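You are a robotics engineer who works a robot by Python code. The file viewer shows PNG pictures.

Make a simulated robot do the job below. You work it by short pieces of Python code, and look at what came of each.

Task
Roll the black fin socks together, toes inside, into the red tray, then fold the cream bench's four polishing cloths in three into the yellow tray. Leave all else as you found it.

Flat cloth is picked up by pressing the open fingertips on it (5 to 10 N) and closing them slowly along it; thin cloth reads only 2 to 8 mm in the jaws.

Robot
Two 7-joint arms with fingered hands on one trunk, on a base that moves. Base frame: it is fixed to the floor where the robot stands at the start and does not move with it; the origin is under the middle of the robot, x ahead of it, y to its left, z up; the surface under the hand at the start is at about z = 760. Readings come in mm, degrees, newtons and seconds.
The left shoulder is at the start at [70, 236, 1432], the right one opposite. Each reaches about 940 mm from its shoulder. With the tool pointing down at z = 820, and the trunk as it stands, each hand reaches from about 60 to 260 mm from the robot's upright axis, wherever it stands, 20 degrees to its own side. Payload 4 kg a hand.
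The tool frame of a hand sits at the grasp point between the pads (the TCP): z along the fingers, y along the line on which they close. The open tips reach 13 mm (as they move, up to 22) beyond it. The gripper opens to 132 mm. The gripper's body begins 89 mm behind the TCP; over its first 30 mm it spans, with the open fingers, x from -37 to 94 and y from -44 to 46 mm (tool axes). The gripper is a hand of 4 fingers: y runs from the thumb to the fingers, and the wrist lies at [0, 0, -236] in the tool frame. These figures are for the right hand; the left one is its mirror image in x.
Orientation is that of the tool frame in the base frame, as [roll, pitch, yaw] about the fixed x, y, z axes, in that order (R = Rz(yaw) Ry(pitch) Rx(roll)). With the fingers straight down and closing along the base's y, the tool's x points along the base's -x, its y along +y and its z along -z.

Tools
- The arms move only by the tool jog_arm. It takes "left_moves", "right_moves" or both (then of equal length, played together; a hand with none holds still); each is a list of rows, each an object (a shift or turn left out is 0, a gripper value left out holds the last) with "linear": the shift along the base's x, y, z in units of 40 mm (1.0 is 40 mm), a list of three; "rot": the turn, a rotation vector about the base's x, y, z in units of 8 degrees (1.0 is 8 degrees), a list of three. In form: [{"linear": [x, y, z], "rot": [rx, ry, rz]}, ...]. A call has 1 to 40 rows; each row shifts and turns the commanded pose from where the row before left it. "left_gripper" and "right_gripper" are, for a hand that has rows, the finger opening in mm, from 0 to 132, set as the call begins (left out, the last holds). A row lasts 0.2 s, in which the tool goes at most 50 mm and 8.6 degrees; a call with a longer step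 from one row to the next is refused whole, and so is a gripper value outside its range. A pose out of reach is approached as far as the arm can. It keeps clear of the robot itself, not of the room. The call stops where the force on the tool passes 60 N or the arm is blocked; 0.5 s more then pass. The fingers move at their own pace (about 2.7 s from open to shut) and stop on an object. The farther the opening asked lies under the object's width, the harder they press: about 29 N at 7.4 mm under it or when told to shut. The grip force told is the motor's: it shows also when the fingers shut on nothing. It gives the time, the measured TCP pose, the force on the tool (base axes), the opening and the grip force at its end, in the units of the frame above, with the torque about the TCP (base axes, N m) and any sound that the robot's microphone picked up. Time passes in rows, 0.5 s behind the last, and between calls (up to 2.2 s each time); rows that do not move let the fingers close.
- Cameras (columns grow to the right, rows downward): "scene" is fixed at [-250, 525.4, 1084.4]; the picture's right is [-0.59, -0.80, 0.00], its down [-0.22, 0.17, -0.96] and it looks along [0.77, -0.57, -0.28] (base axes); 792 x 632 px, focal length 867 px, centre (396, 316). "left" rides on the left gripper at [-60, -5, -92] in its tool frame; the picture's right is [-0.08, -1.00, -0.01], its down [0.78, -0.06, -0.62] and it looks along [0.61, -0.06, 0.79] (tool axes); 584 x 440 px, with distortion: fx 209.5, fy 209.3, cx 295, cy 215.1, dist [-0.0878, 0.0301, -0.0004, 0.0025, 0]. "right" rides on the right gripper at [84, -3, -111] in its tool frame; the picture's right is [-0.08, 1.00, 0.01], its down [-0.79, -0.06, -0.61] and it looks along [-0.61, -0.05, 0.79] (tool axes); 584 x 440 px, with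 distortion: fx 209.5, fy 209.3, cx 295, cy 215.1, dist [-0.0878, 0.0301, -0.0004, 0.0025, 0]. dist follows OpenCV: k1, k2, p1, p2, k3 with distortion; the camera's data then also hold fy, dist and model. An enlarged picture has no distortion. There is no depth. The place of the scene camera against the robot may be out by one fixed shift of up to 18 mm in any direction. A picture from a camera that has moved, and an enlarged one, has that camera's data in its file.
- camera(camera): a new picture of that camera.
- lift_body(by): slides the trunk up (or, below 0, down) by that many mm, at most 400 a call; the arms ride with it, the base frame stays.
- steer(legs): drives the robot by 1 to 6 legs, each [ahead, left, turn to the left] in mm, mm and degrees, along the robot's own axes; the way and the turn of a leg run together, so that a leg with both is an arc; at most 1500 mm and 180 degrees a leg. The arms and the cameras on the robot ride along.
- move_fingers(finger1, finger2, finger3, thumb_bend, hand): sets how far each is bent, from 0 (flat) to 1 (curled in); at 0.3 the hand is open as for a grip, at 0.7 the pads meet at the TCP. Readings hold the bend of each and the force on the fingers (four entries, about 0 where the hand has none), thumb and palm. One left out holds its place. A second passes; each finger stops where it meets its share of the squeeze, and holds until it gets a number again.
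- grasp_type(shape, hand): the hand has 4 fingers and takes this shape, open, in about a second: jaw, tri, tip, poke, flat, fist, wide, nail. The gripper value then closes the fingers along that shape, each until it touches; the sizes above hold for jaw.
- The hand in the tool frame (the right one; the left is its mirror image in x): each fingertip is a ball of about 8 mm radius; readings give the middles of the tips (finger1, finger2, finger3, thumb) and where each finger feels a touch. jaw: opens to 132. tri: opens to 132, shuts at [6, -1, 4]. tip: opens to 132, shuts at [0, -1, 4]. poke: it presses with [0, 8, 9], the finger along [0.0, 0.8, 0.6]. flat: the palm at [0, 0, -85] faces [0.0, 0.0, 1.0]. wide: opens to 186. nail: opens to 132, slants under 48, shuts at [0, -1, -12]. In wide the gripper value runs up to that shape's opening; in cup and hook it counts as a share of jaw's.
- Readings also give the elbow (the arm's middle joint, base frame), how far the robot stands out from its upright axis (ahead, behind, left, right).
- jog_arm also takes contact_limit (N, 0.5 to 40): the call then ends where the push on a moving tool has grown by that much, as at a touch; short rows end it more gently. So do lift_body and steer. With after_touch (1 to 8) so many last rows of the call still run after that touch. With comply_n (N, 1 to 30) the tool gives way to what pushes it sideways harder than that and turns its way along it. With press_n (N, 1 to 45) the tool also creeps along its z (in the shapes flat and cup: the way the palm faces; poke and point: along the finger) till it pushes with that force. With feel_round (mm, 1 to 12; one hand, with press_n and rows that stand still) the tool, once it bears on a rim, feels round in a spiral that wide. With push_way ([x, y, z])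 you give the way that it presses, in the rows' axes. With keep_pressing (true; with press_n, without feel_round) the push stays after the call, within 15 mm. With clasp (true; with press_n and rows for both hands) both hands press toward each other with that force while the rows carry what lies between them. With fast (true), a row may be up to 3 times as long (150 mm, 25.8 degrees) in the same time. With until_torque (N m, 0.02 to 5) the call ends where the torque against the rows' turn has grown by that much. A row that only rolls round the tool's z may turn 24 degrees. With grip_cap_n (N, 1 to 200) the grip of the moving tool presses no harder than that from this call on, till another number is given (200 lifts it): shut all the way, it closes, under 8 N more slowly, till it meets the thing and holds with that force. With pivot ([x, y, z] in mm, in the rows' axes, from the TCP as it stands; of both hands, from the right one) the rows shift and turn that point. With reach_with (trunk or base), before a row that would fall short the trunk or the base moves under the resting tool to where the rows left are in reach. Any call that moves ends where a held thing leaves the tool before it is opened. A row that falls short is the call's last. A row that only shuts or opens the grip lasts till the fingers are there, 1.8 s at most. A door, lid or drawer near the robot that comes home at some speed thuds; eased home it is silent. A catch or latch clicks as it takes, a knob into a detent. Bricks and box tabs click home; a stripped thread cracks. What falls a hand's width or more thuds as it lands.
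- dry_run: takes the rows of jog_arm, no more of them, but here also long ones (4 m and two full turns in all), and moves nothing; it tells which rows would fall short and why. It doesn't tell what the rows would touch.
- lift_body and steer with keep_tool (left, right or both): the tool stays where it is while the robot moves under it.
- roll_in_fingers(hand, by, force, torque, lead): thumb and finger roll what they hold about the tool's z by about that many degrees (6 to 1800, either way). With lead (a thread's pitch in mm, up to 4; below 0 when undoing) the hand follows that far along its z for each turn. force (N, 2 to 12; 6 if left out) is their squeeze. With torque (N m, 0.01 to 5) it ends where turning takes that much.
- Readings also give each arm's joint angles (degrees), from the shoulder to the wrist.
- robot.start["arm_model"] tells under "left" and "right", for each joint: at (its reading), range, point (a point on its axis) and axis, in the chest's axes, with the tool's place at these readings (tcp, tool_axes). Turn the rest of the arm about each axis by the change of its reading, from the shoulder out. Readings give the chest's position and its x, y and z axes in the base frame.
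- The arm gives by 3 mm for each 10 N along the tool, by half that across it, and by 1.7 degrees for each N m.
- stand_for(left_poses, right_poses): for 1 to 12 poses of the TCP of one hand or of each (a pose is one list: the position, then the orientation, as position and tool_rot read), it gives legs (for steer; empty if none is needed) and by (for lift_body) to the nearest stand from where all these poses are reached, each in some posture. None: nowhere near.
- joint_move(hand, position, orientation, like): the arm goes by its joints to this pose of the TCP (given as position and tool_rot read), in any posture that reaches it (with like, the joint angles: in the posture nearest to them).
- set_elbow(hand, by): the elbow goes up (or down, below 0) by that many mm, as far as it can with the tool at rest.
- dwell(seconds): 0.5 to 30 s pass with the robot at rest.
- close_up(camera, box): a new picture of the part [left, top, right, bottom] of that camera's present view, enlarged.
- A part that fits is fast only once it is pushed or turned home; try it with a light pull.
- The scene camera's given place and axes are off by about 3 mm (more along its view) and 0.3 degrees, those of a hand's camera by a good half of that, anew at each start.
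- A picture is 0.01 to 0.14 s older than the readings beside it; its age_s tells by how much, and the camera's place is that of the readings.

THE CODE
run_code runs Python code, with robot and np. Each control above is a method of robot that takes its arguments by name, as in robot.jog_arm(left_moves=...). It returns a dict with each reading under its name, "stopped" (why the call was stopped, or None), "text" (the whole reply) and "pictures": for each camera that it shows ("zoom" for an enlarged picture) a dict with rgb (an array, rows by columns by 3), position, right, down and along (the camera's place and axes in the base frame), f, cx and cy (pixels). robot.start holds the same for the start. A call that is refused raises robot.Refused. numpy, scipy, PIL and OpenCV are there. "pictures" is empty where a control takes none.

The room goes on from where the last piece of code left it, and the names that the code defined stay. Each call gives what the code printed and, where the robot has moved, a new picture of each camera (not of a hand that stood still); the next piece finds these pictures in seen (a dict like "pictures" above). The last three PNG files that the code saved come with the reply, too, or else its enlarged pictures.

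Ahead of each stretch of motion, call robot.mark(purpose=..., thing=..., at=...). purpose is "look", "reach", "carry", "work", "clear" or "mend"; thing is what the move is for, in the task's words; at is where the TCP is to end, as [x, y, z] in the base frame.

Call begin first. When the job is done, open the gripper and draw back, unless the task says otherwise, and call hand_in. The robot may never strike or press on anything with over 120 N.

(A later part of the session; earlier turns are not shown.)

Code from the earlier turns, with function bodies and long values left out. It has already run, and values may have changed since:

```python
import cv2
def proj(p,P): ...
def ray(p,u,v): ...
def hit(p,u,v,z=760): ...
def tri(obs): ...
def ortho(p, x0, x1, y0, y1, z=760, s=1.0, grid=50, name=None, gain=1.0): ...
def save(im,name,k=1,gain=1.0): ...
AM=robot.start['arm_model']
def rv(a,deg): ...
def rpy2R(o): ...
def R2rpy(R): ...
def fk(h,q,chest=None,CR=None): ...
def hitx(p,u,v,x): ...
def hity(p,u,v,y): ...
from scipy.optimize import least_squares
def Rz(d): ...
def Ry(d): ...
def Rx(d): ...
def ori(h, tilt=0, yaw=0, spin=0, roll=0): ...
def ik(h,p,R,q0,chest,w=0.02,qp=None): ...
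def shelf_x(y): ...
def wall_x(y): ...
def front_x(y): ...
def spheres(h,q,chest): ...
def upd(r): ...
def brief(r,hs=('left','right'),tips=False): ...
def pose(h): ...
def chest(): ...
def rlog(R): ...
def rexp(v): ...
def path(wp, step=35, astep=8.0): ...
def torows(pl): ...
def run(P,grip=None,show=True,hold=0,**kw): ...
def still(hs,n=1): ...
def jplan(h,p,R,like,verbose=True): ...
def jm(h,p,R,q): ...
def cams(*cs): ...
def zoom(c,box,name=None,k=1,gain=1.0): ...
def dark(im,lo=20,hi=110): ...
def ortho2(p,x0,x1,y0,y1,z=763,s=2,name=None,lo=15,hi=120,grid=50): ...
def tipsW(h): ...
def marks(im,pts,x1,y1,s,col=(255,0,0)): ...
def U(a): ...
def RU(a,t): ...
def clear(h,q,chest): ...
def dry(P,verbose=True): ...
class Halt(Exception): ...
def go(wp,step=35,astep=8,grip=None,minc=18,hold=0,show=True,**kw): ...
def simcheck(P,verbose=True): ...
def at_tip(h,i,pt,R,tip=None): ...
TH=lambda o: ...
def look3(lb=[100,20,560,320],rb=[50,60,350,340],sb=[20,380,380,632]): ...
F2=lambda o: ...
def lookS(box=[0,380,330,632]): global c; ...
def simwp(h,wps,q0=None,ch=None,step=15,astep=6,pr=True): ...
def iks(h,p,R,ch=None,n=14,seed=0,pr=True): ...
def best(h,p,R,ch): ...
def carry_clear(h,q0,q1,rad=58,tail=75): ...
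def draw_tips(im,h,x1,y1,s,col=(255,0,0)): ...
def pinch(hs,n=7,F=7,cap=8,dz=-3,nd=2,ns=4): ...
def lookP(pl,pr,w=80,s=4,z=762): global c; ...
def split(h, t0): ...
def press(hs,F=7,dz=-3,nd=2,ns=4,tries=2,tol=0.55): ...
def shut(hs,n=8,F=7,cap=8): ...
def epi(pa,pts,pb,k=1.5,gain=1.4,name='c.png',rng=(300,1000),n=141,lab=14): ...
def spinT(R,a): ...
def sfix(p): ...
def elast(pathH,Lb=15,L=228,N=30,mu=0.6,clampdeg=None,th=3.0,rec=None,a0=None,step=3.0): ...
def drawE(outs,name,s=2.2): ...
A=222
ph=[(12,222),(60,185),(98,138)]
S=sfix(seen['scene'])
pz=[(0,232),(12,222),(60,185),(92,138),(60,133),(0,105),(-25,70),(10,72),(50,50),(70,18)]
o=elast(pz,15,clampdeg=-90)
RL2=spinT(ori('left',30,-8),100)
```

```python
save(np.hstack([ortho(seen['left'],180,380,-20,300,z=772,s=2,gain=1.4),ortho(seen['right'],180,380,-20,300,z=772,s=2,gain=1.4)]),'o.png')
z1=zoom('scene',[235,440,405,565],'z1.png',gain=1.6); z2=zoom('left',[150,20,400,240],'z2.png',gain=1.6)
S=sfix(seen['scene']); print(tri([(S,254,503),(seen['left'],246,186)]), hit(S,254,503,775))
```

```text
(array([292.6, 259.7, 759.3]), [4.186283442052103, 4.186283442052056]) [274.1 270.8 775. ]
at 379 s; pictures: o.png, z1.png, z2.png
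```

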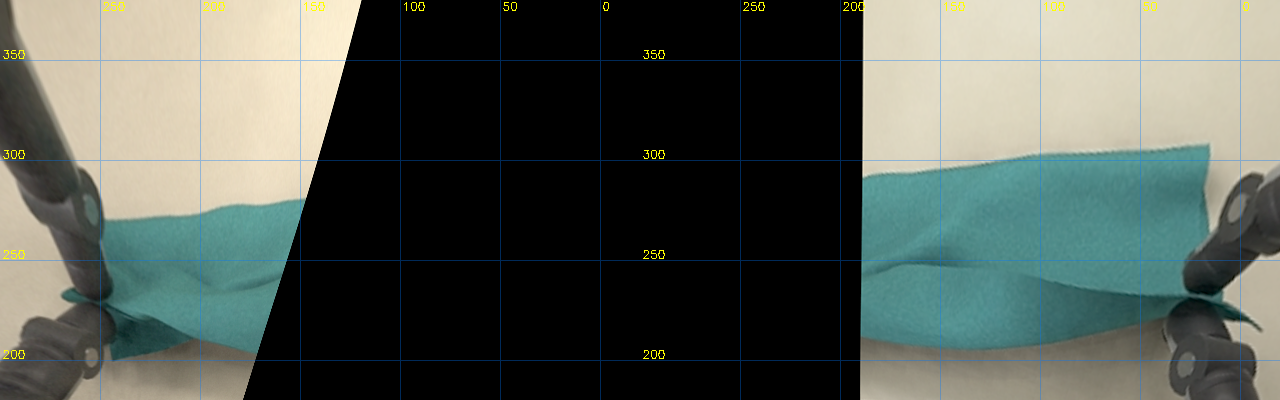

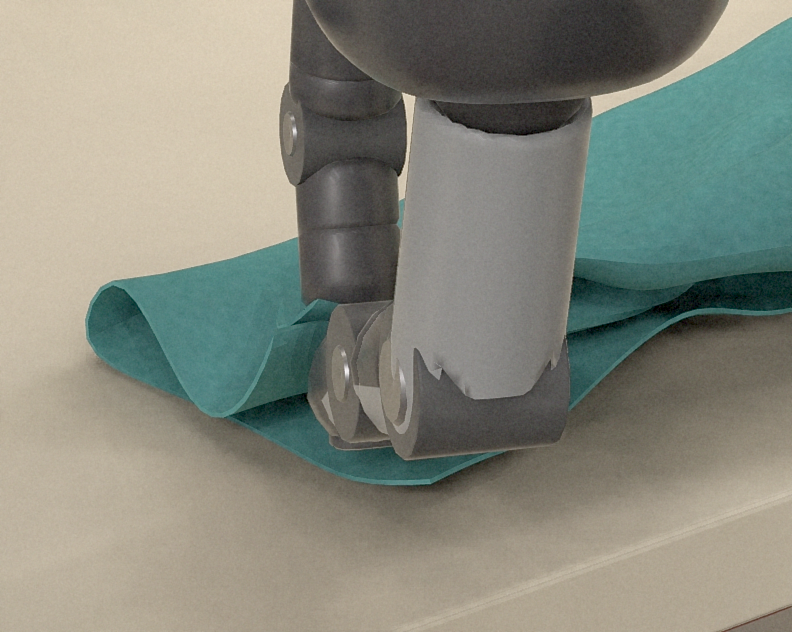

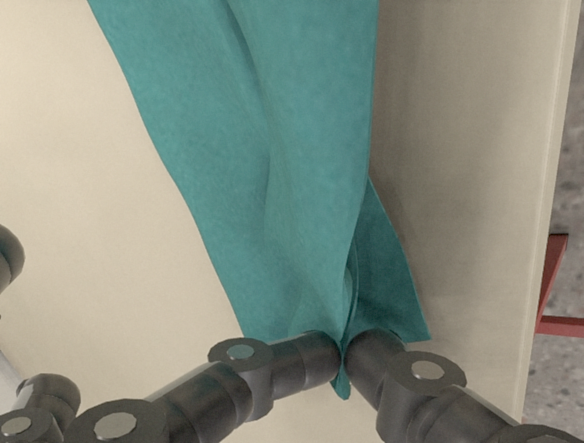

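```python
robot.mark(purpose='work',thing='teal polishing cloth',at=[298,38,788])
RR2=spinT(ori('right',42,24),-58)
r=go({'left':[((226,247,787),None),((222,247,786),None),((222,247,785),None)],'right':[((240,37,832),None),((278,38,812),RR2),((297,38,792),RR2)]},step=13,minc=10)
zs=zoom('scene',[200,330,600,580],'z.png',gain=1.4)
c=cams('left','right'); save(np.hstack([ortho(c['left'],180,380,-20,300,z=775,s=2,gain=1.4),ortho(c['right'],180,380,-20,300,z=775,s=2,gain=1.4)]),'o.png')
```

```text
left rows 10 end q [-20.  13. -29.  96.  15. -45.   1.] maxerr 0.0 min clear (39, 'fore-scenecam', 6)
right rows 10 end q [-10.  15. -31.  87.   1. -29.  43.] maxerr 0.0 min clear (49, 'fore-rwall', 1)
left p [222.9, 246.8, 784.4] o [150.5, -5.1, 73.1] F [0.1, -1.0, 0.5] open 8.9 g 8.0 q [-19.6, 12.9, -29.2, 96.5, 14.9, -44.5, 0.6] ff [0.0, 0.0, 0.0, 0.0, 0.1, 0.0]
right p [297.3, 38.3, 791.0] o [142.9, -21.0, 88.9] F [-0.9, 0.5, 0.4] open 0.0 g 7.9 q [-10.1, 14.5, -30.4, 86.9, 0.3, -29.4, 43.3] ff [0.1, 0.0, 0.0, 0.0, 0.0, 0.1]
t 382.5 chest [-169.0, 119.3, 1453.2] base [-168.6, 118.2, -0.2]
at 383 s; pictures: scene, right, left, z.png, o.png
```

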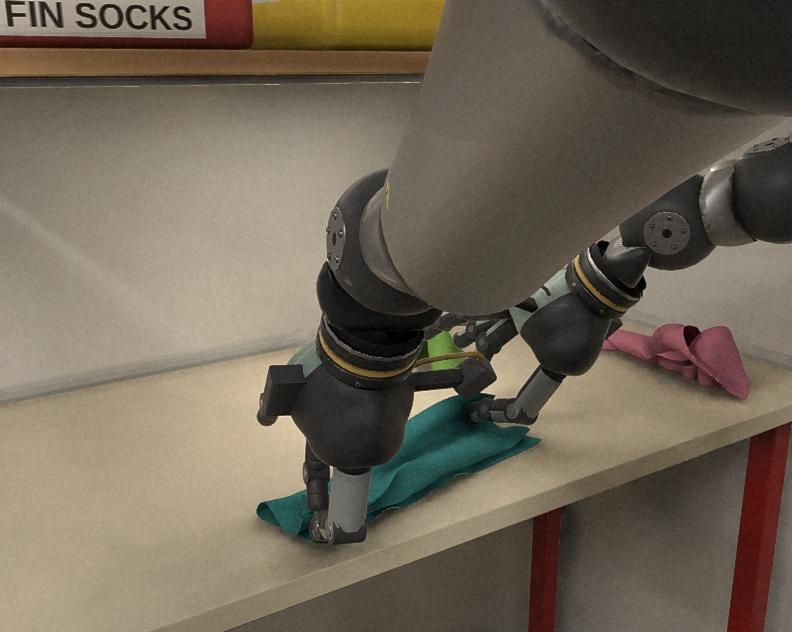

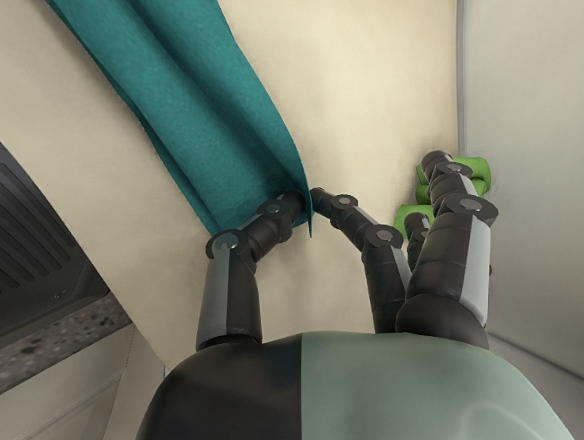

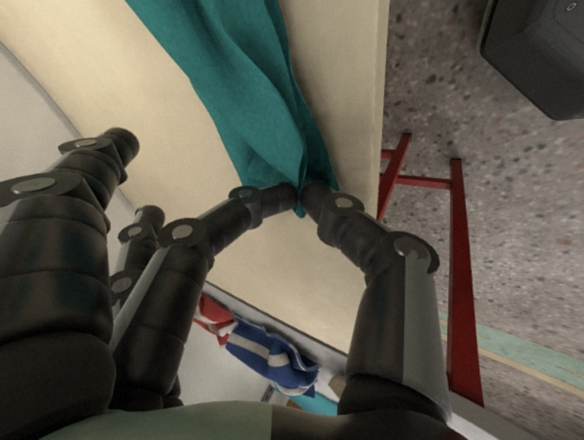

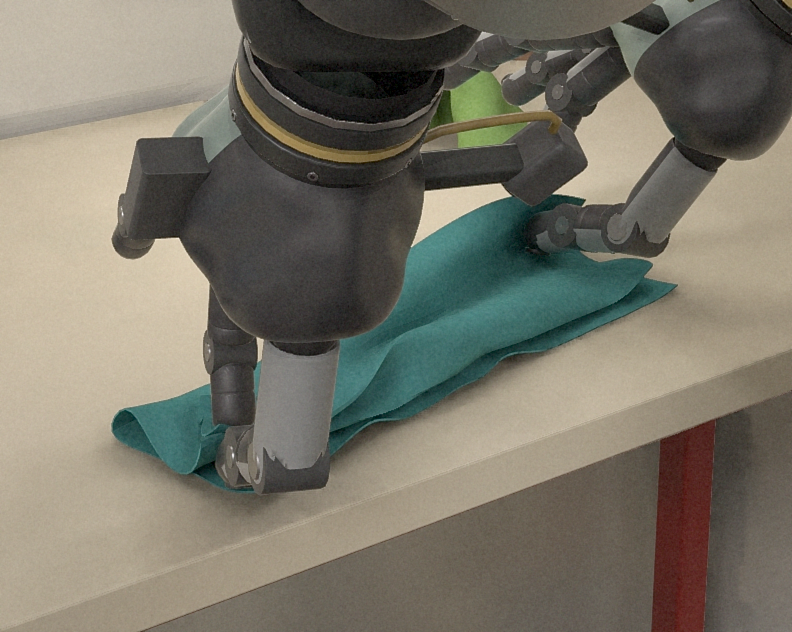

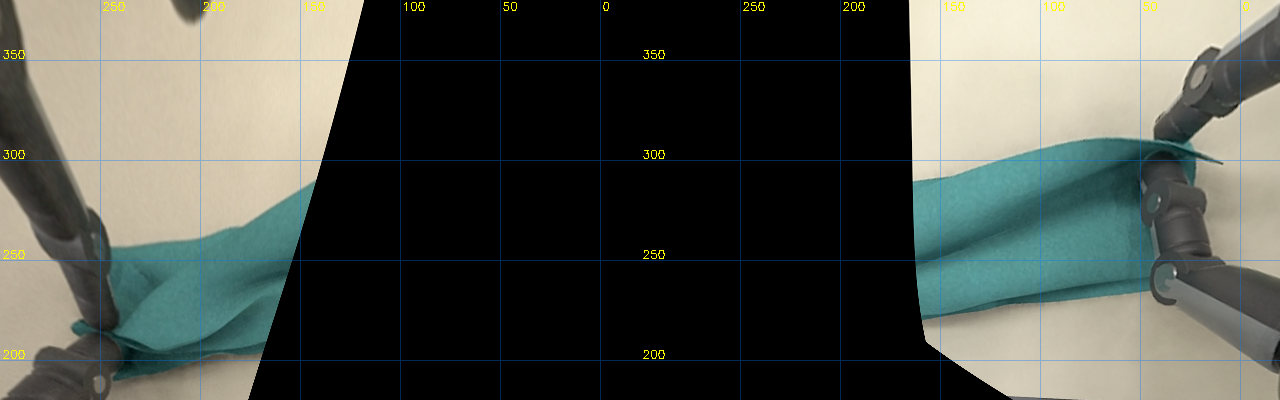

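```python
robot.mark(purpose='clear',thing='teal polishing cloth',at=[225,265,850])
r=upd(robot.jog_arm(left_moves=[{'linear':[0,0,0]}]*3,left_gripper=36))
r=go({'left':[((222,256,800),None),((228,275,855),spinT(ori('left',15,-8),100))]},step=14,minc=10)
zs=zoom('scene',[230,380,480,570],'z.png',gain=1.5)
c=cams('left'); z2=zoom('left',[170,0,430,220],'z2.png',gain=1.6); save(ortho(c['left'],170,330,120,300,z=775,s=4,gain=1.5,grid=20),'o.png')
```

```text
left rows 7 end q [-17.   8. -17. 109.   1. -75.  -1.] maxerr 0.0 min clear (31, 'fore-scenecam', 2)
left p [227.4, 273.9, 854.4] o [165.4, -2.5, 72.4] F [0.4, -0.2, 0.3] open 36.2 g 0.0 q [-17.2, 8.4, -17.0, 108.9, 0.3, -75.3, 0.9] ff [0.0, 0.1, 0.0, 0.1, 0.0, 0.0]
t 387.5 chest [-168.8, 118.9, 1453.2] base [-168.6, 118.2, -0.2]
at 388 s; pictures: scene, left, z.png, z2.png, o.png
```

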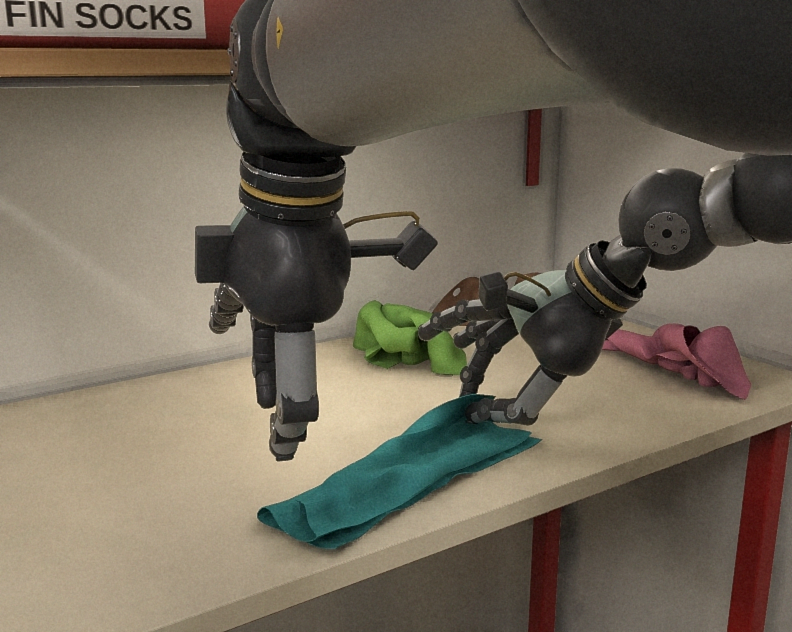

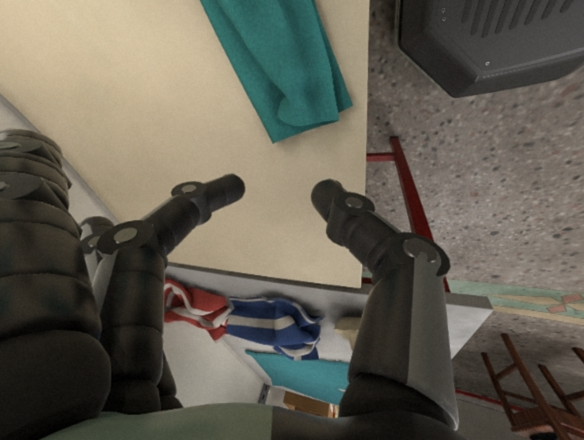

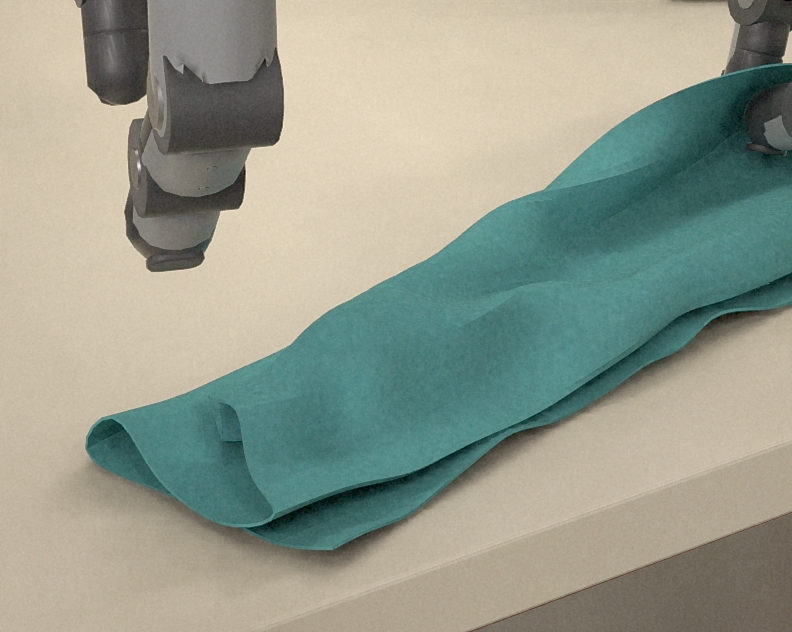

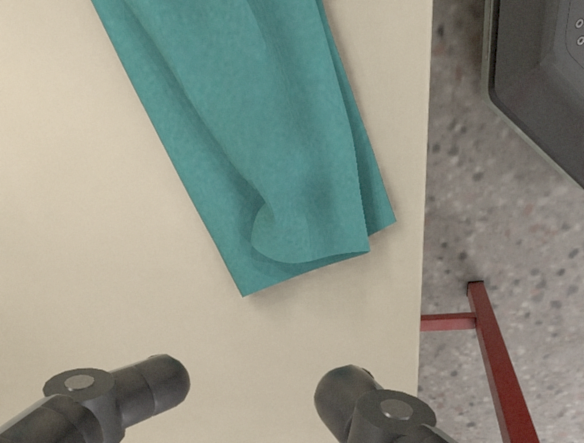

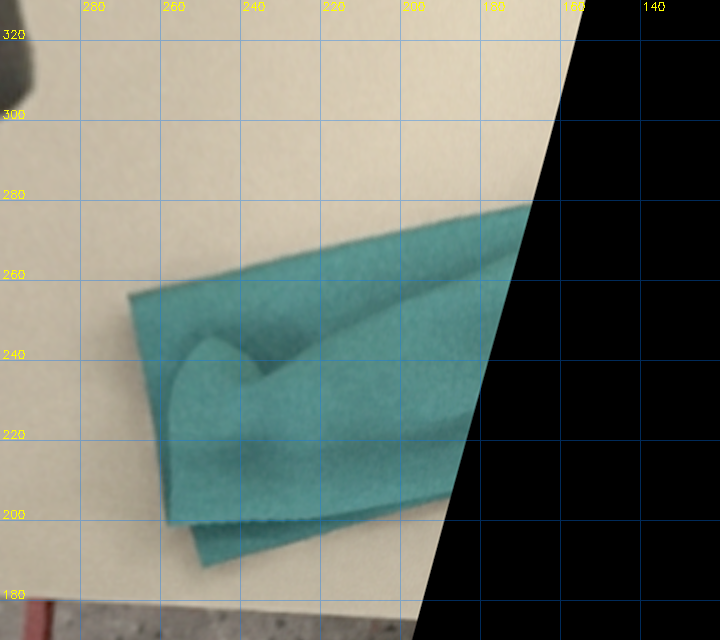

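```python
z1=zoom('scene',[250,470,360,558],'z1.png',gain=1.8); z2=zoom('left',[250,60,360,150],'z2.png',gain=1.8)
def enh(z,name):
    g=z['rgb'][...,1].astype(np.float32); g=cv2.GaussianBlur(g,(0,0),1.5); m=(z['rgb'][...,1].astype(int)-z['rgb'][...,0])>15
    lo,hi=np.percentile(g[m],[1,99]); save(np.clip((g-lo)/(hi-lo)*255,0,255).astype(np.uint8),name)
enh(z1,'z1e.png')
```

```text
at 391 s; pictures: z1.png, z2.png, z1e.png
```

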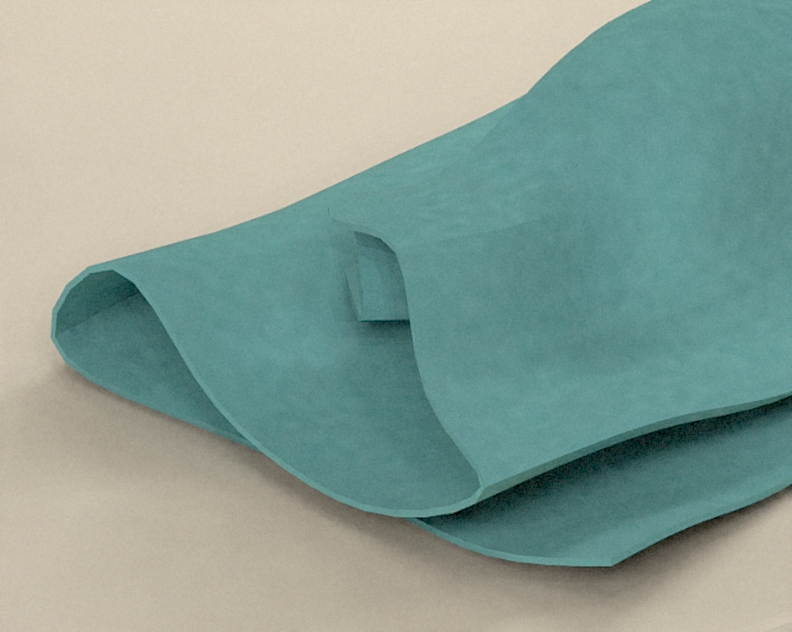

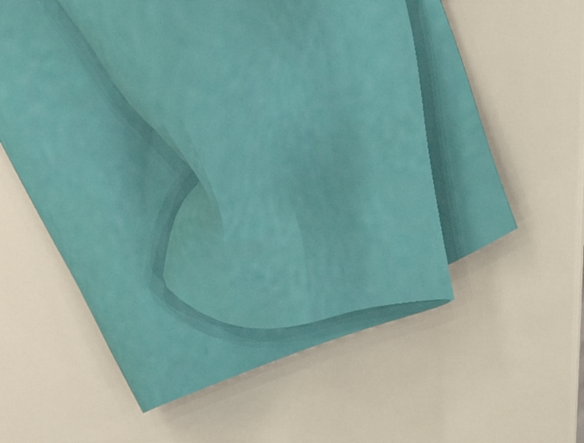

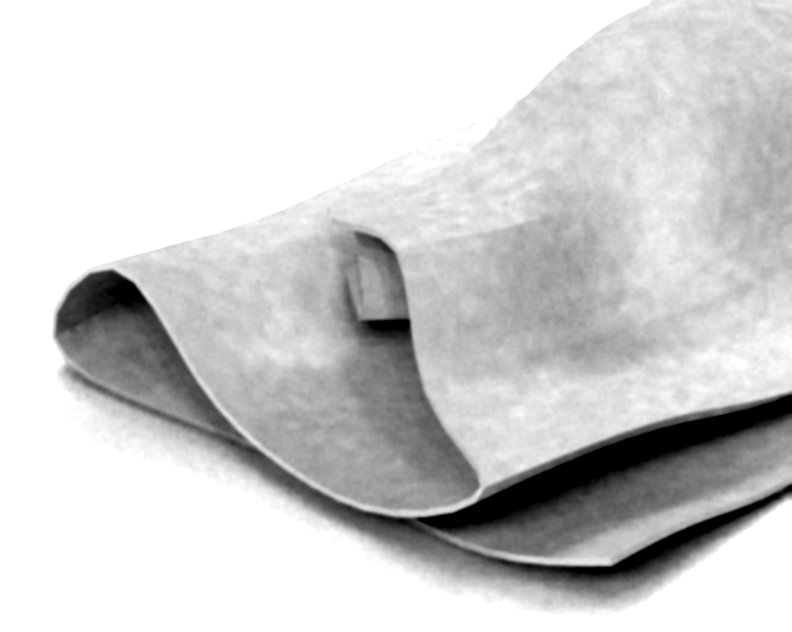

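```python
print(tri([(sfix(z1),395,245),(z2,300,325)]),tri([(sfix(z1),330,215),(z2,163,285)]),tri([(sfix(z1),481,490),(z2,453,299)]),tri([(sfix(z1),612,565),(z2,517,229)]))
am=robot.start['arm_model']; print([j['range'] for j in am['right']['joints']] if 'joints' in am['right'] else am['right'])
def RLt(t,y=-15,s=100): return spinT(ori('left',t,y),s)
def RRt(t,y=20,s=-65): return spinT(ori('right',t,y),s)
simwp('right',[((270,20,900),RRt(42,24,-58)),((275,-20,1050),RRt(50,22)),((300,-50,1160),RRt(62,20,-70)),((340,-80,1270),RRt(72,15,-75)),((400,-105,1370),RRt(80,10,-80)),((480,-115,1385),RRt(75,5,-85)),((490,-115,1335),RRt(70,5,-85)),((575,-115,1248),RRt(55,5,-85)),((465,-115,1170),RRt(48,8,-82)),((560,-115,1128),RRt(40,8,-82))])
simwp('left',[((240,240,900),RLt(25,-10)),((275,187,1050),RLt(45,-18)),((300,157,1160),RLt(60,-22)),((340,127,1270),RLt(72,-25)),((400,102,1370),RLt(80,-25)),((480,92,1385),RLt(75,-25)),((490,92,1335),RLt(70,-25)),((575,92,1248),RLt(55,-22)),((465,92,1170),RLt(48,-22)),((560,92,1128),RLt(40,-22))])
```

```text
(array([221. , 256.1, 791.6]), [2.284337063299182, 2.284337063299242]) (array([245.5, 249. , 781.7]), [2.750624376216318, 2.750624376216367]) (array([199.5, 259.8, 776.8]), [2.4220201859198385, 2.4220201859199086]) (array([189.2, 252.3, 771.4]), [2.111029884686133, 2.111029884686156])
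{'at': [-20.33, 6.91, -18.15, 134.69, -0.98, -112.98, -69.71], 'range': [[-66.0, 170.0], [-10.0, 147.0], [-147.0, 147.0], [2.0, 144.0], [-84.0, 84.0], [-115.0, 115.0], [-172.0, 172.0]], 'point': [[68.6, -162.3, 0.3], [68.6, -235.6, 0.3], [32.8, -248.1, -96.7], [-23.3, -267.7, -334.6], [231.2, -178.2, -252.5], [298.7, -153.0, -221.4], [299.1, -153.2, -276.4]], 'axis': [[0.0, -1.0, 0.0], [-0.938, 0.0, 0.3466], [-0.344, -0.1203, -0.9312], [0.3319, -0.9433, -0.0007], [0.3732, 0.132, -0.9183], [0.3466, -0.938, 0.006], [0.0075, -0.0036, -1.0]], 'slides': [False, False, False, False, False, False, False], 'tcp': [300.5, -153.9, -457.8], 'tool_axes': [[-1.0, 0.0002, -0.0075], [0.0002, 1.0, -0.0036], [0.0075, -0.0036, -1.0]]}
[270.  20. 900.] q [-18.  21. -27. 112.  -2. -44.  46.] err 0.0 (40, 'fore-rwall') aa 97 elbow [-177. -230. 1133.]
[ 275.  -20. 1050.] q [-22.  32. -17. 135. -12. -52.  56.] err 0.0 (-23, 'fore-rwall') aa 129 elbow [-185. -293. 1165.]
[ 300.  -50. 1160.] q [-16.  -9.  23. 143. -69. -49.  56.] err 4.9 (-55, 'fore-rwall') aa 201 elbow [-167.  -74. 1114.]
[ 340.  -80. 1270.] q [  3.  -7.  32. 143. -83. -46.  68.] err 22.7 (54, 'fore-rwall') aa 264 elbow [ -54.  -90. 1109.]
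[ 400. -105. 1370.] q [ 19.   9.  21. 143. -83. -57.  87.] err 21.9 (50, 'fore-rwall') aa 332 elbow [  42. -183. 1142.]
[ 480. -115. 1385.] q [ 32.  12.  11. 127. -78. -69.  81.] err 0.0 (54, 'fore-rwall') aa 393 elbow [ 106. -194. 1183.]
[ 490. -115. 1335.] q [ 27.  14.   8. 124. -68. -68.  73.] err 0.0 (65, 'fore-rwall') aa 395 elbow [  79. -204. 1168.]
[ 575. -115. 1248.] q [ 35.  16.  -2.  99. -58. -68.  65.] err 0.0 (59, 'fore-rwall') aa 406 elbow [ 119. -211. 1200.]
[ 465. -115. 1170.] q [ 23.  21.   0. 114. -83. -64.  94.] err 0.1 (26, 'fore-rwall') aa 351 elbow [  57. -244. 1169.]
[ 560. -115. 1128.] q [ 36.  21. -10.  86. -66. -63.  77.] err 0.0 (24, 'palm-tray') aa 357 elbow [ 119. -233. 1209.]
[240. 240. 900.] q [-16.  18. -30. 116.  11. -70.   4.] err 0.0 (34, 'fore-scenecam') aa 92 elbow [-165.  444. 1123.]
[ 275.  187. 1050.] q [ -3.  29. -52. 132.  37. -68.  -7.] err 0.0 (31, 'fore-scenecam') aa 96 elbow [ -95.  503. 1138.]
[ 300.  157. 1160.] q [  4.  27. -57. 140.  49. -63. -20.] err 0.0 (81, 'fore-scenecam') aa 165 elbow [ -61.  487. 1133.]
[ 340.  127. 1270.] q [ 14.  22. -53. 141.  39. -65. -14.] err 0.0 (115, 'fore-scenecam') aa 219 elbow [  -2.  464. 1137.]
[ 400.  102. 1370.] q [ 22.   9. -39. 135.  15. -69.  -2.] err 0.0 (172, 'palm-tray') aa 294 elbow [  51.  391. 1141.]
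[ 480.   92. 1385.] q [ 27.  -9. -20. 120. -11. -72.   1.] err 0.0 (182, 'palm-wall') aa 279 elbow [  79.  289. 1162.]
[ 490.   92. 1335.] q [ 24.  -9. -20. 116. -12. -72.   0.] err 0.0 (169, 'palm-wall') aa 281 elbow [  68.  292. 1154.]
[ 575.   92. 1248.] q [ 35.  -9. -18.  92. -12. -72.   3.] err 0.0 (73, 'palm-wall') aa 282 elbow [ 120.  291. 1191.]
[ 465.   92. 1170.] q [ 21.  -2. -27. 108.  -9. -79.   7.] err 0.0 (56, 'palm-tray') aa 275 elbow [  48.  327. 1139.]
[ 560.   92. 1128.] q [ 34.  -9. -19.  81. -13. -75.   4.] err 0.0 (24, 'palm-tray') aa 276 elbow [ 114.  290. 1186.]
at 391 s; pictures: none, as the robot has not moved
```

```python
def natural(h,p,tilt,ey,ch=None,j5=0,q0=None):
    ch=chest() if ch is None else ch; lo,hi=np.array(AM[h]['range']).T
    q0=np.array([10,10,-15,120,0,-60,0.]) if q0 is None else np.array(q0,float)
    def f(q):
        t,R,pts,_=fk(h,q,ch); z=R[:,2]
        return np.r_[t-p,4*(np.degrees(np.arccos(-z[2]))-tilt),0.3*(pts[3][1]-ey),0.3*(q[4]-j5),0.01*q[6]]
    r=least_squares(f,np.clip(q0,lo+2,hi-2),bounds=(lo+1,hi-1)); t,R,pts,_=fk(h,r.x,ch); z=R[:,2]
    return r.x,np.degrees(np.arctan2(z[1],z[0])),np.linalg.norm(t-p),pts[3]
for p,t in [((280,20,1050),52),((300,0,1160),65),((355,-30,1270),78),((420,-80,1370),85),((480,-115,1385),85),((490,-115,1335),78),((575,-115,1248),62),((465,-115,1170),52),((560,-115,1128),42),((400,-115,1335),80),((490,-115,1248),65),((378,-115,1170),55),((472,-115,1130),38)]:
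    q,y,e,el=natural('right',np.array(p,float),t,-195); pl=np.array(p,float)+[10,207,0]; ql,yl,el_,ell=natural('left',pl,t,400)
    print(p,t,'R yaw',round(y),q.round(),round(e),el.round(),'| L yaw',round(yl),ql.round(),round(el_),ell.round())
```

```text
(280, 20, 1050) 52 R yaw 21 [-25.  15. -20. 133.   0. -53.   0.] 0 [-216. -195. 1134.] | L yaw -18 [-26.   9. -17. 133.   0. -54.  -0.] 0 [-222.  400. 1130.]
(300, 0, 1160) 65 R yaw 18 [-25.  14. -15. 143.  -1. -50.  -8.] 3 [-215. -195. 1134.] | L yaw -20 [-22.   9. -19. 141.   0. -52.  -0.] 0 [-202.  400. 1123.]
(355, -30, 1270) 78 R yaw 20 [-11.  14.   2. 143. -31. -44. -37.] 8 [-135. -200. 1117.] | L yaw -22 [ -6.   9. -22. 140.  -0. -53.   0.] 0 [-107.  400. 1108.]
(420, -80, 1370) 85 R yaw 5 [  6.  14.  -8. 141.  -0. -61.  -0.] 0 [ -33. -195. 1120.] | L yaw -24 [ 18.  10. -29. 132.  -0. -58.   0.] 0 [  34.  400. 1135.]
(480, -115, 1385) 85 R yaw 1 [ 15.  14.  -6. 131.   0. -61.  -0.] 0 [  19. -195. 1135.] | L yaw -24 [ 31.  10. -35. 119.  -0. -56.   0.] 0 [ 100.  400. 1172.]
(490, -115, 1335) 78 R yaw 0 [ 14.  14.  -7. 128.   0. -64.   0.] 0 [  13. -195. 1133.] | L yaw -23 [ 31.  11. -36. 116.  -0. -60.   0.] 0 [  97.  400. 1170.]
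(575, -115, 1248) 62 R yaw -4 [ 27.  14. -13. 106.  -0. -69.  -0.] 0 [  79. -195. 1165.] | L yaw -4 [ 53.  11. -57.  90.  -3. -72.   1.] 0 [ 187.  398. 1260.]
(465, -115, 1170) 52 R yaw -4 [ 10.  14. -10. 121.   0. -78.   0.] 0 [ -12. -195. 1125.] | L yaw -13 [ 32.  11. -47. 107.  -0. -78.  -0.] 0 [  99.  400. 1171.]
(560, -115, 1128) 42 R yaw -16 [ 30.  15. -21.  93.  -0. -82.  -0.] 0 [  95. -195. 1175.] | L yaw -16 [ 52.   9. -47.  76. -46. -60.  20.] 1 [ 186.  386. 1257.]
(400, -115, 1335) 80 R yaw 1 [  0.  13.  -3. 143.  -1. -63.  -5.] 5 [ -67. -195. 1115.] | L yaw -28 [ 18.  10. -34. 131.  -0. -61.   0.] 0 [  29.  400. 1133.]
(490, -115, 1248) 65 R yaw -2 [ 12.  14.  -9. 123.  -0. -70.  -0.] 0 [   3. -195. 1130.] | L yaw -19 [ 30.  11. -40. 110.  -0. -67.   0.] 0 [  95.  400. 1168.]
(378, -115, 1170) 55 R yaw -1 [ -7.  14.  -6. 136.   0. -74.   0.] 0 [-108. -195. 1114.] | L yaw -25 [ 13.  11. -39. 123.  -0. -74.   0.] 0 [   0.  400. 1123.]
(472, -115, 1130) 38 R yaw -14 [ 19.  14. -16. 111.  -0. -92.  -0.] 0 [  37. -195. 1143.] | L yaw 3 [ 37.   4. -49.  94.   1. -91.  40.] 3 [ 126.  356. 1188.]
at 391 s; pictures: none, as the robot has not moved
```

```python
def VH(h,cy,tilt=0,yaw=0):
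    # thumb near, finger far; cy = yaw of closing line
    return spinT(ori(h,tilt,yaw),(90 if h=='left' else -90)+yaw-cy)
print(VH('left',-3).round(2).tolist(),VH('right',-3).round(2).tolist())
robot.mark(purpose='reach',thing='teal polishing cloth',at=[290,30,815])
r=upd(robot.jog_arm(right_moves=[{'linear':[0,0,0]},{'linear':[0,0,0.1]},{'linear':[0.05,0,0.15]}],right_gripper=38))
r=go({'left':[((236,258,838),VH('left',-10,8,-8)),((244,244,818),VH('left',-3,3,-8))],'right':[((298,32,815),VH('right',-12,24,20)),((290,28,820),VH('right',-3,4,20))]},step=15,astep=8,grip={'left':38},minc=10)
print(tipsW('left').round(1),tipsW('right').round(1),r['right_elbow'])
zs=zoom('scene',[200,330,600,580],'z.png',gain=1.4)
lookP((240,235),(280,40),w=70,s=4,z=775)
```

```text
[[0.05, 1.0, 0.0], [1.0, -0.05, 0.0], [0.0, 0.0, -1.0]] [[0.05, 1.0, 0.0], [1.0, -0.05, 0.0], [0.0, 0.0, -1.0]]
left rows 6 end q [ -6.   2. -20.  93.   7. -84.   9.] maxerr 0.0 min clear (75, 'fore-scenecam', 1)
right rows 6 end q [  3.   1. -19.  84. -17. -82.  40.] maxerr 0.0 min clear (48, 'wrist-shelf', 6)
left p [243.8, 244.2, 818.5] o [176.8, 0.0, 87.0] F [0.1, -0.4, 0.3] open 37.8 g 0.0 q [-6.1, 2.4, -20.3, 93.7, 7.9, -83.9, 9.6] ff [0.0, 0.1, 0.0, 0.0, 0.0, 0.1]
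right p [290.0, 28.5, 820.0] o [176.2, -1.5, 87.2] F [-0.8, -0.7, 0.1] open 38.0 g 0.0 q [3.1, 1.6, -19.5, 84.5, -18.8, -82.3, 41.0] ff [0.0, 0.0, 0.0, 0.0, 0.1, 0.0]
t 395.0 chest [-168.0, 119.5, 1453.5] base [-168.6, 118.2, -0.2]
[[344.2 215.9 836.4]
 [270.9 242.3 814.5]
 [344.3 261.2 835.3]
 [215.7 245.7 813.4]] [[392.4  45.6 840.1]
 [317.1  27.3 816.4]
 [389.6  -0.1 838. ]
 [261.5  30.2 814.8]] [-53.1, -115.0, 1108.3]
at 395 s; pictures: scene, right, left, z.png, c.png
```

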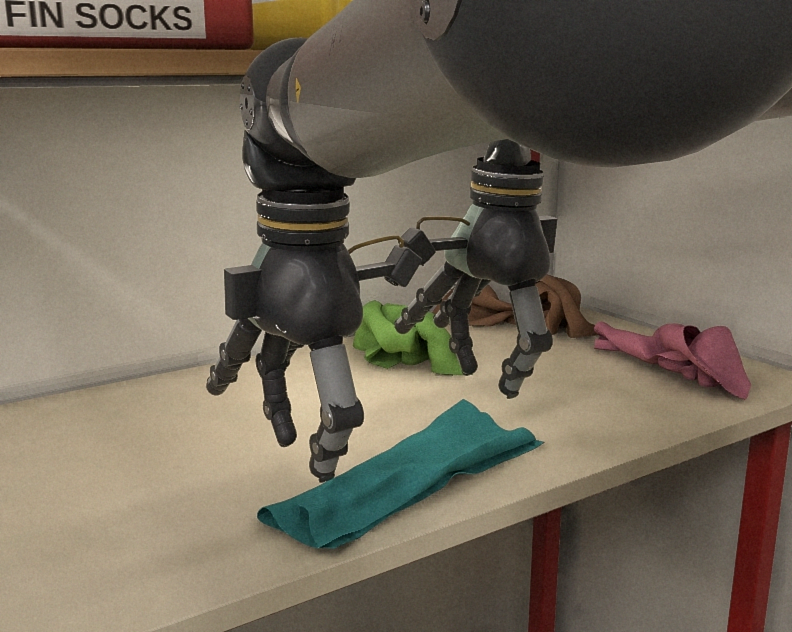

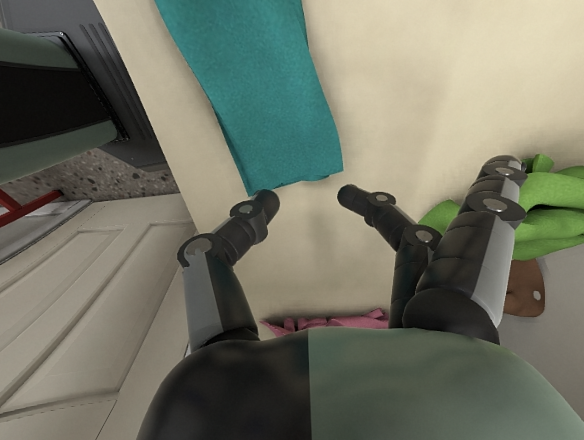

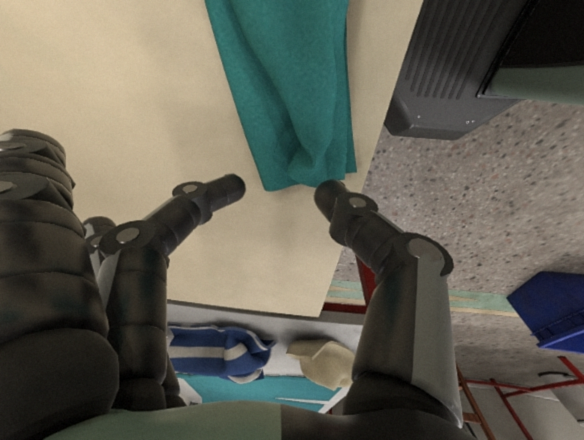

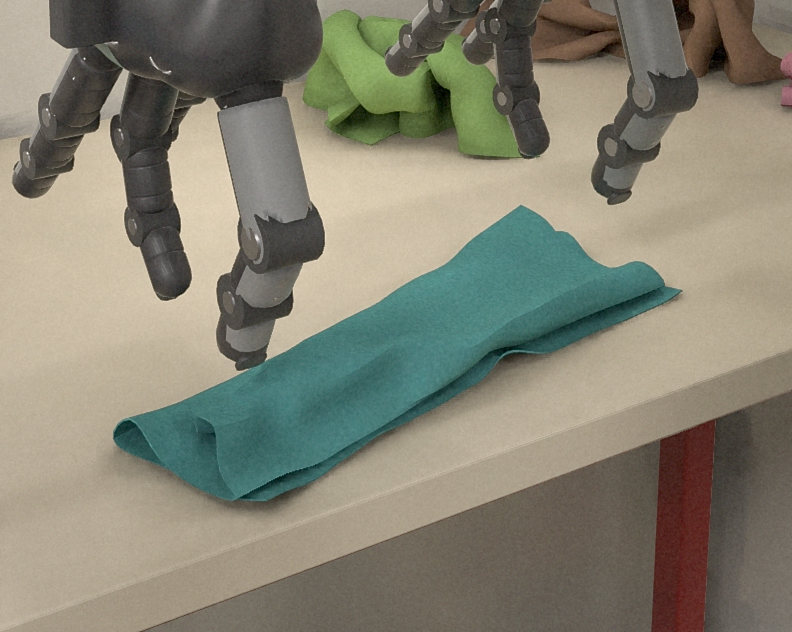

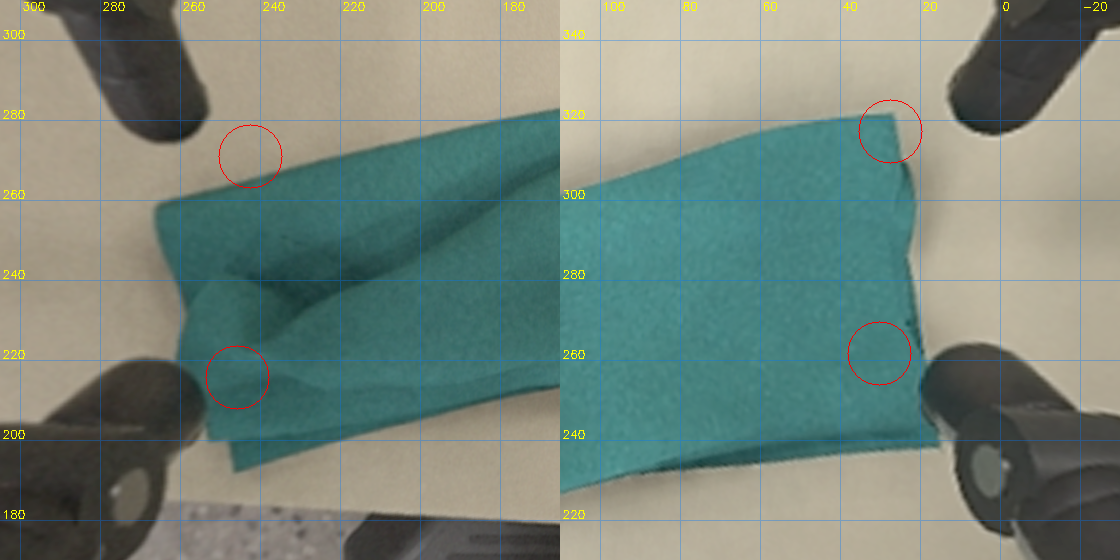

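```python
robot.mark(purpose='reach',thing='teal polishing cloth',at=[297,42,779])
r=go({'left':[((248,243,803),VH('left',-3,0,-8)),((248,243,785),None)],'right':[((297,41,805),VH('right',-3,0,20)),((297,42,787),None)]},step=12,minc=10)
r=press(['left','right'],F=4,dz=-2.5,tries=0)
zs=zoom('scene',[230,360,560,570],'z0.png',gain=1.4)
r=shut(['left','right'],n=9,F=4,cap=8)
print(tipsW('left').round(1),tipsW('right').round(1))
zs=zoom('scene',[230,360,560,570],'z.png',gain=1.4)
```

```text
left rows 4 end q [ -3.  -0. -18.  84.   7. -81.   9.] maxerr 0.0 min clear (88, 'wrist-shelf', 2)
right rows 4 end q [  9.  -0. -22.  72. -17. -80.  41.] maxerr 0.0 min clear (32, 'wrist-shelf', 2)
arm-arm 36 ('cam', 'cam', 4) start 46
left p [248.3, 243.6, 784.1] o [-179.9, 0.3, 86.9] F [-0.1, -0.3, 0.2] open 37.8 g 0.1 q [-3.0, -0.3, -17.6, 84.4, 6.4, -81.5, 8.2] ff [0.0, 0.0, 0.0, 0.1, 0.0, 0.1]
right p [297.7, 42.1, 787.2] o [-180.0, -0.2, 87.1] F [-0.1, -0.3, 0.0] open 38.0 g 0.1 q [8.7, -0.5, -21.5, 72.3, -17.0, -80.0, 40.9] ff [0.0, 0.1, 0.0, 0.0, 0.1, 0.0]
t 396.3 chest [-167.5, 119.6, 1453.5] base [-168.6, 118.2, -0.2]
left pressed [247.8, 243.4, 773.6] [0.1, -1.2, 5.0] tipz [785.7 768.1 784.5 770.1] [0.1, 0.0, 0.0, 0.0, 0.1, 0.0] split -40.5 of 28
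right pressed [297.1, 42.3, 776.2] [-0.8, -1.1, 4.9] tipz [788.8 770.8 787.8 773.3] [0.0, 0.7, 0.0, 0.0, 0.0, 0.0] split -8.5 of 28
left p [249.2, 242.7, 775.4] o [-180.0, 0.3, 86.9] F [1.2, 0.0, 4.0] open 0.0 g 8.5 q [-2.5, -0.6, -17.4, 82.3, 6.2, -79.8, 8.2] ff [0.1, 0.0, 0.0, 0.1, 0.0, 0.0]
right p [297.8, 42.2, 777.1] o [-180.0, -0.3, 87.1] F [-0.6, 0.0, 3.1] open 0.0 g 7.8 q [9.3, -0.4, -22.1, 70.0, -16.4, -78.0, 40.8] ff [0.0, 0.0, 0.1, 0.0, 0.1, 0.1]
t 400.2 chest [-168.0, 119.6, 1453.4] base [-168.6, 118.2, -0.2]
[[344.5 215.1 783.9]
 [255.6 242.4 768.3]
 [343.8 260.6 780.7]
 [239.  242.8 770.8]] [[393.4  60.6 782.3]
 [302.9  42.3 771.4]
 [390.4  14.4 782.1]
 [284.5  42.9 772.9]]
at 400 s; pictures: scene, right, left, z0.png, z.png
```

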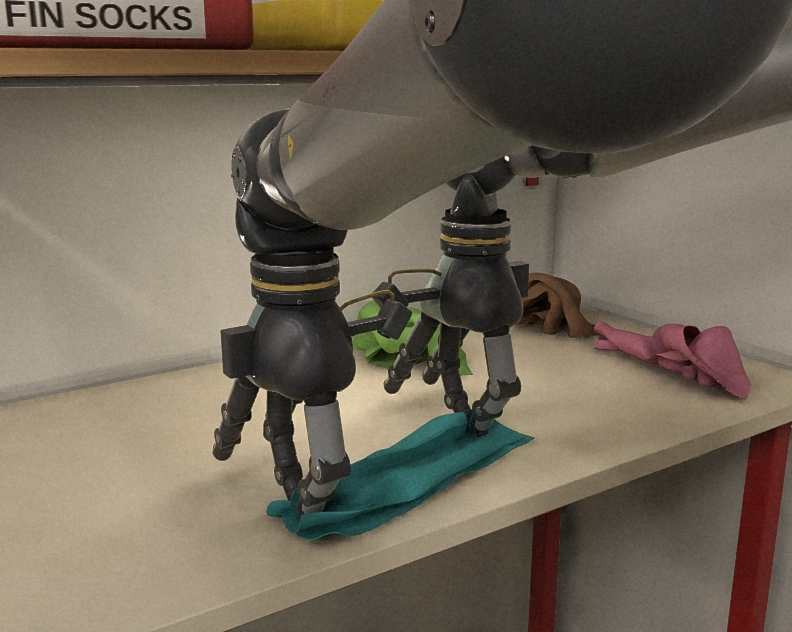

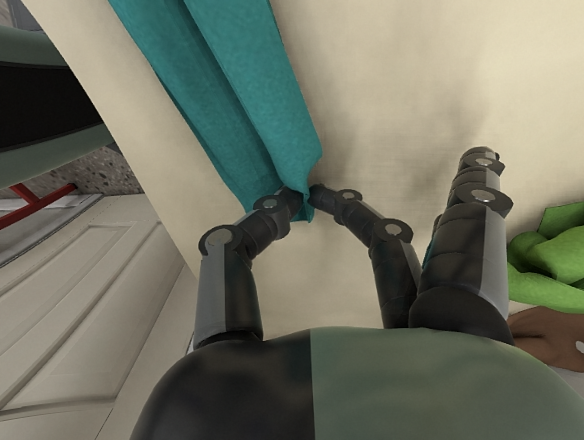

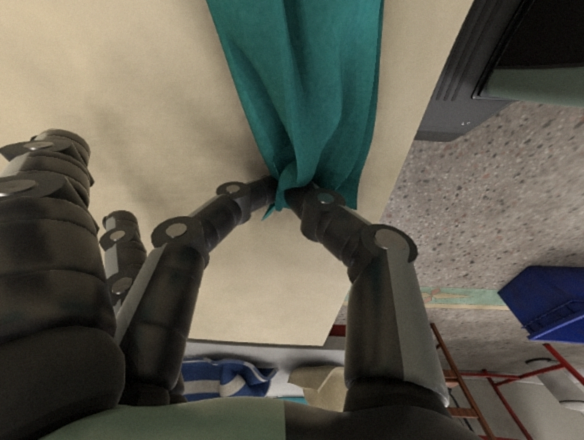

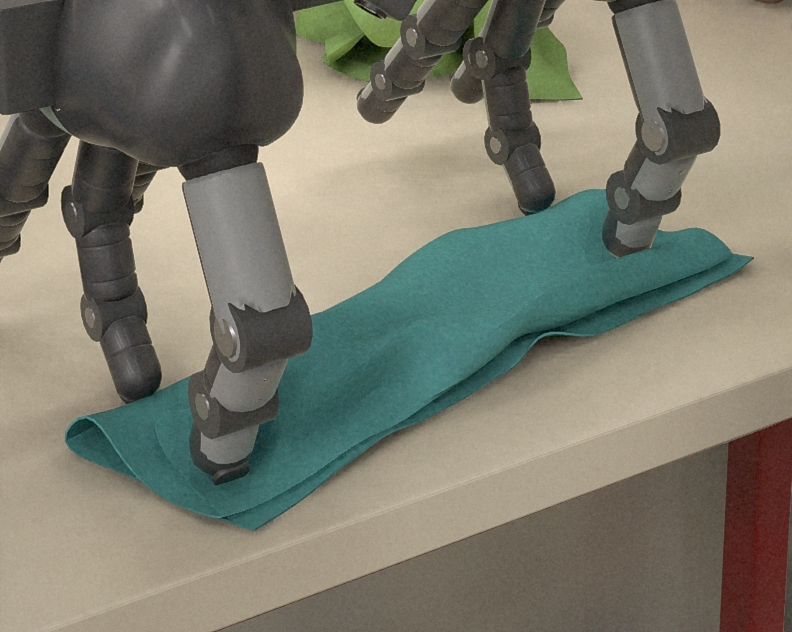

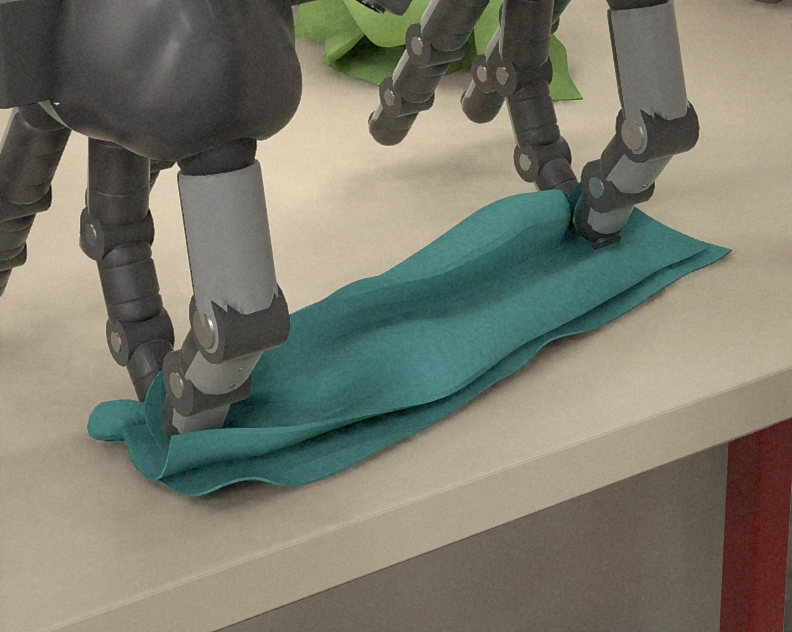

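```python
robot.mark(purpose='carry',thing='teal polishing cloth',at=[262,30,880])
r=go({'left':[((246,243,800),VH('left',-4,4,-8)),((238,241,845),VH('left',-6,14,-10)),((245,238,885),VH('left',-10,24,-12))],'right':[((292,42,802),VH('right',-4,4,20)),((277,39,845),VH('right',-6,14,20)),((262,33,885),VH('right',-10,26,20))]},step=12,minc=10)
print(r['left_elbow'],r['right_elbow'],tipsW('left').round(1),tipsW('right').round(1))
zs=zoom('scene',[220,260,580,540],'z.png',gain=1.5)
```

```text
left rows 11 end q [-17.  12. -26. 113.  10. -69.   9.] maxerr 0.0 min clear (49, 'fore-scenecam', 11)
right rows 11 end q [-11.  16. -29. 110.  -5. -67.  48.] maxerr 0.0 min clear (47, 'wrist-shelf', 1)
arm-arm 37 ('cam', 'cam', 1) start 36
left p [244.0, 238.2, 882.7] o [156.2, 0.8, 79.8] F [-0.1, -0.2, 0.1] open 0.0 g 7.4 q [-16.9, 12.1, -25.7, 112.5, 9.9, -68.8, 8.7] ff [0.0, 0.0, 0.0, 0.1, 0.1, 0.0]
right p [261.0, 32.8, 883.3] o [157.3, -12.6, 82.4] F [-0.4, 0.3, -0.1] open 0.0 g 8.2 q [-11.1, 15.7, -29.2, 109.5, -4.9, -66.7, 48.7] ff [0.0, 0.0, 0.2, 0.0, 0.1, 0.0]
t 403.1 chest [-169.2, 119.3, 1453.5] base [-168.6, 118.2, -0.2]
[-173.8, 414.1, 1118.0] [-139.9, -194.9, 1116.0] [[310.9 203.2 910. ]
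 [252.9 236.7 878.9]
 [319.9 248.9 910. ]
 [236.6 239.  874.4]] [[344.1  35.8 923. ]
 [269.   32.7 880.5]
 [330.   -4.9 904.2]
 [251.9  34.9 875.4]]
at 403 s; pictures: scene, right, left, z.png
```

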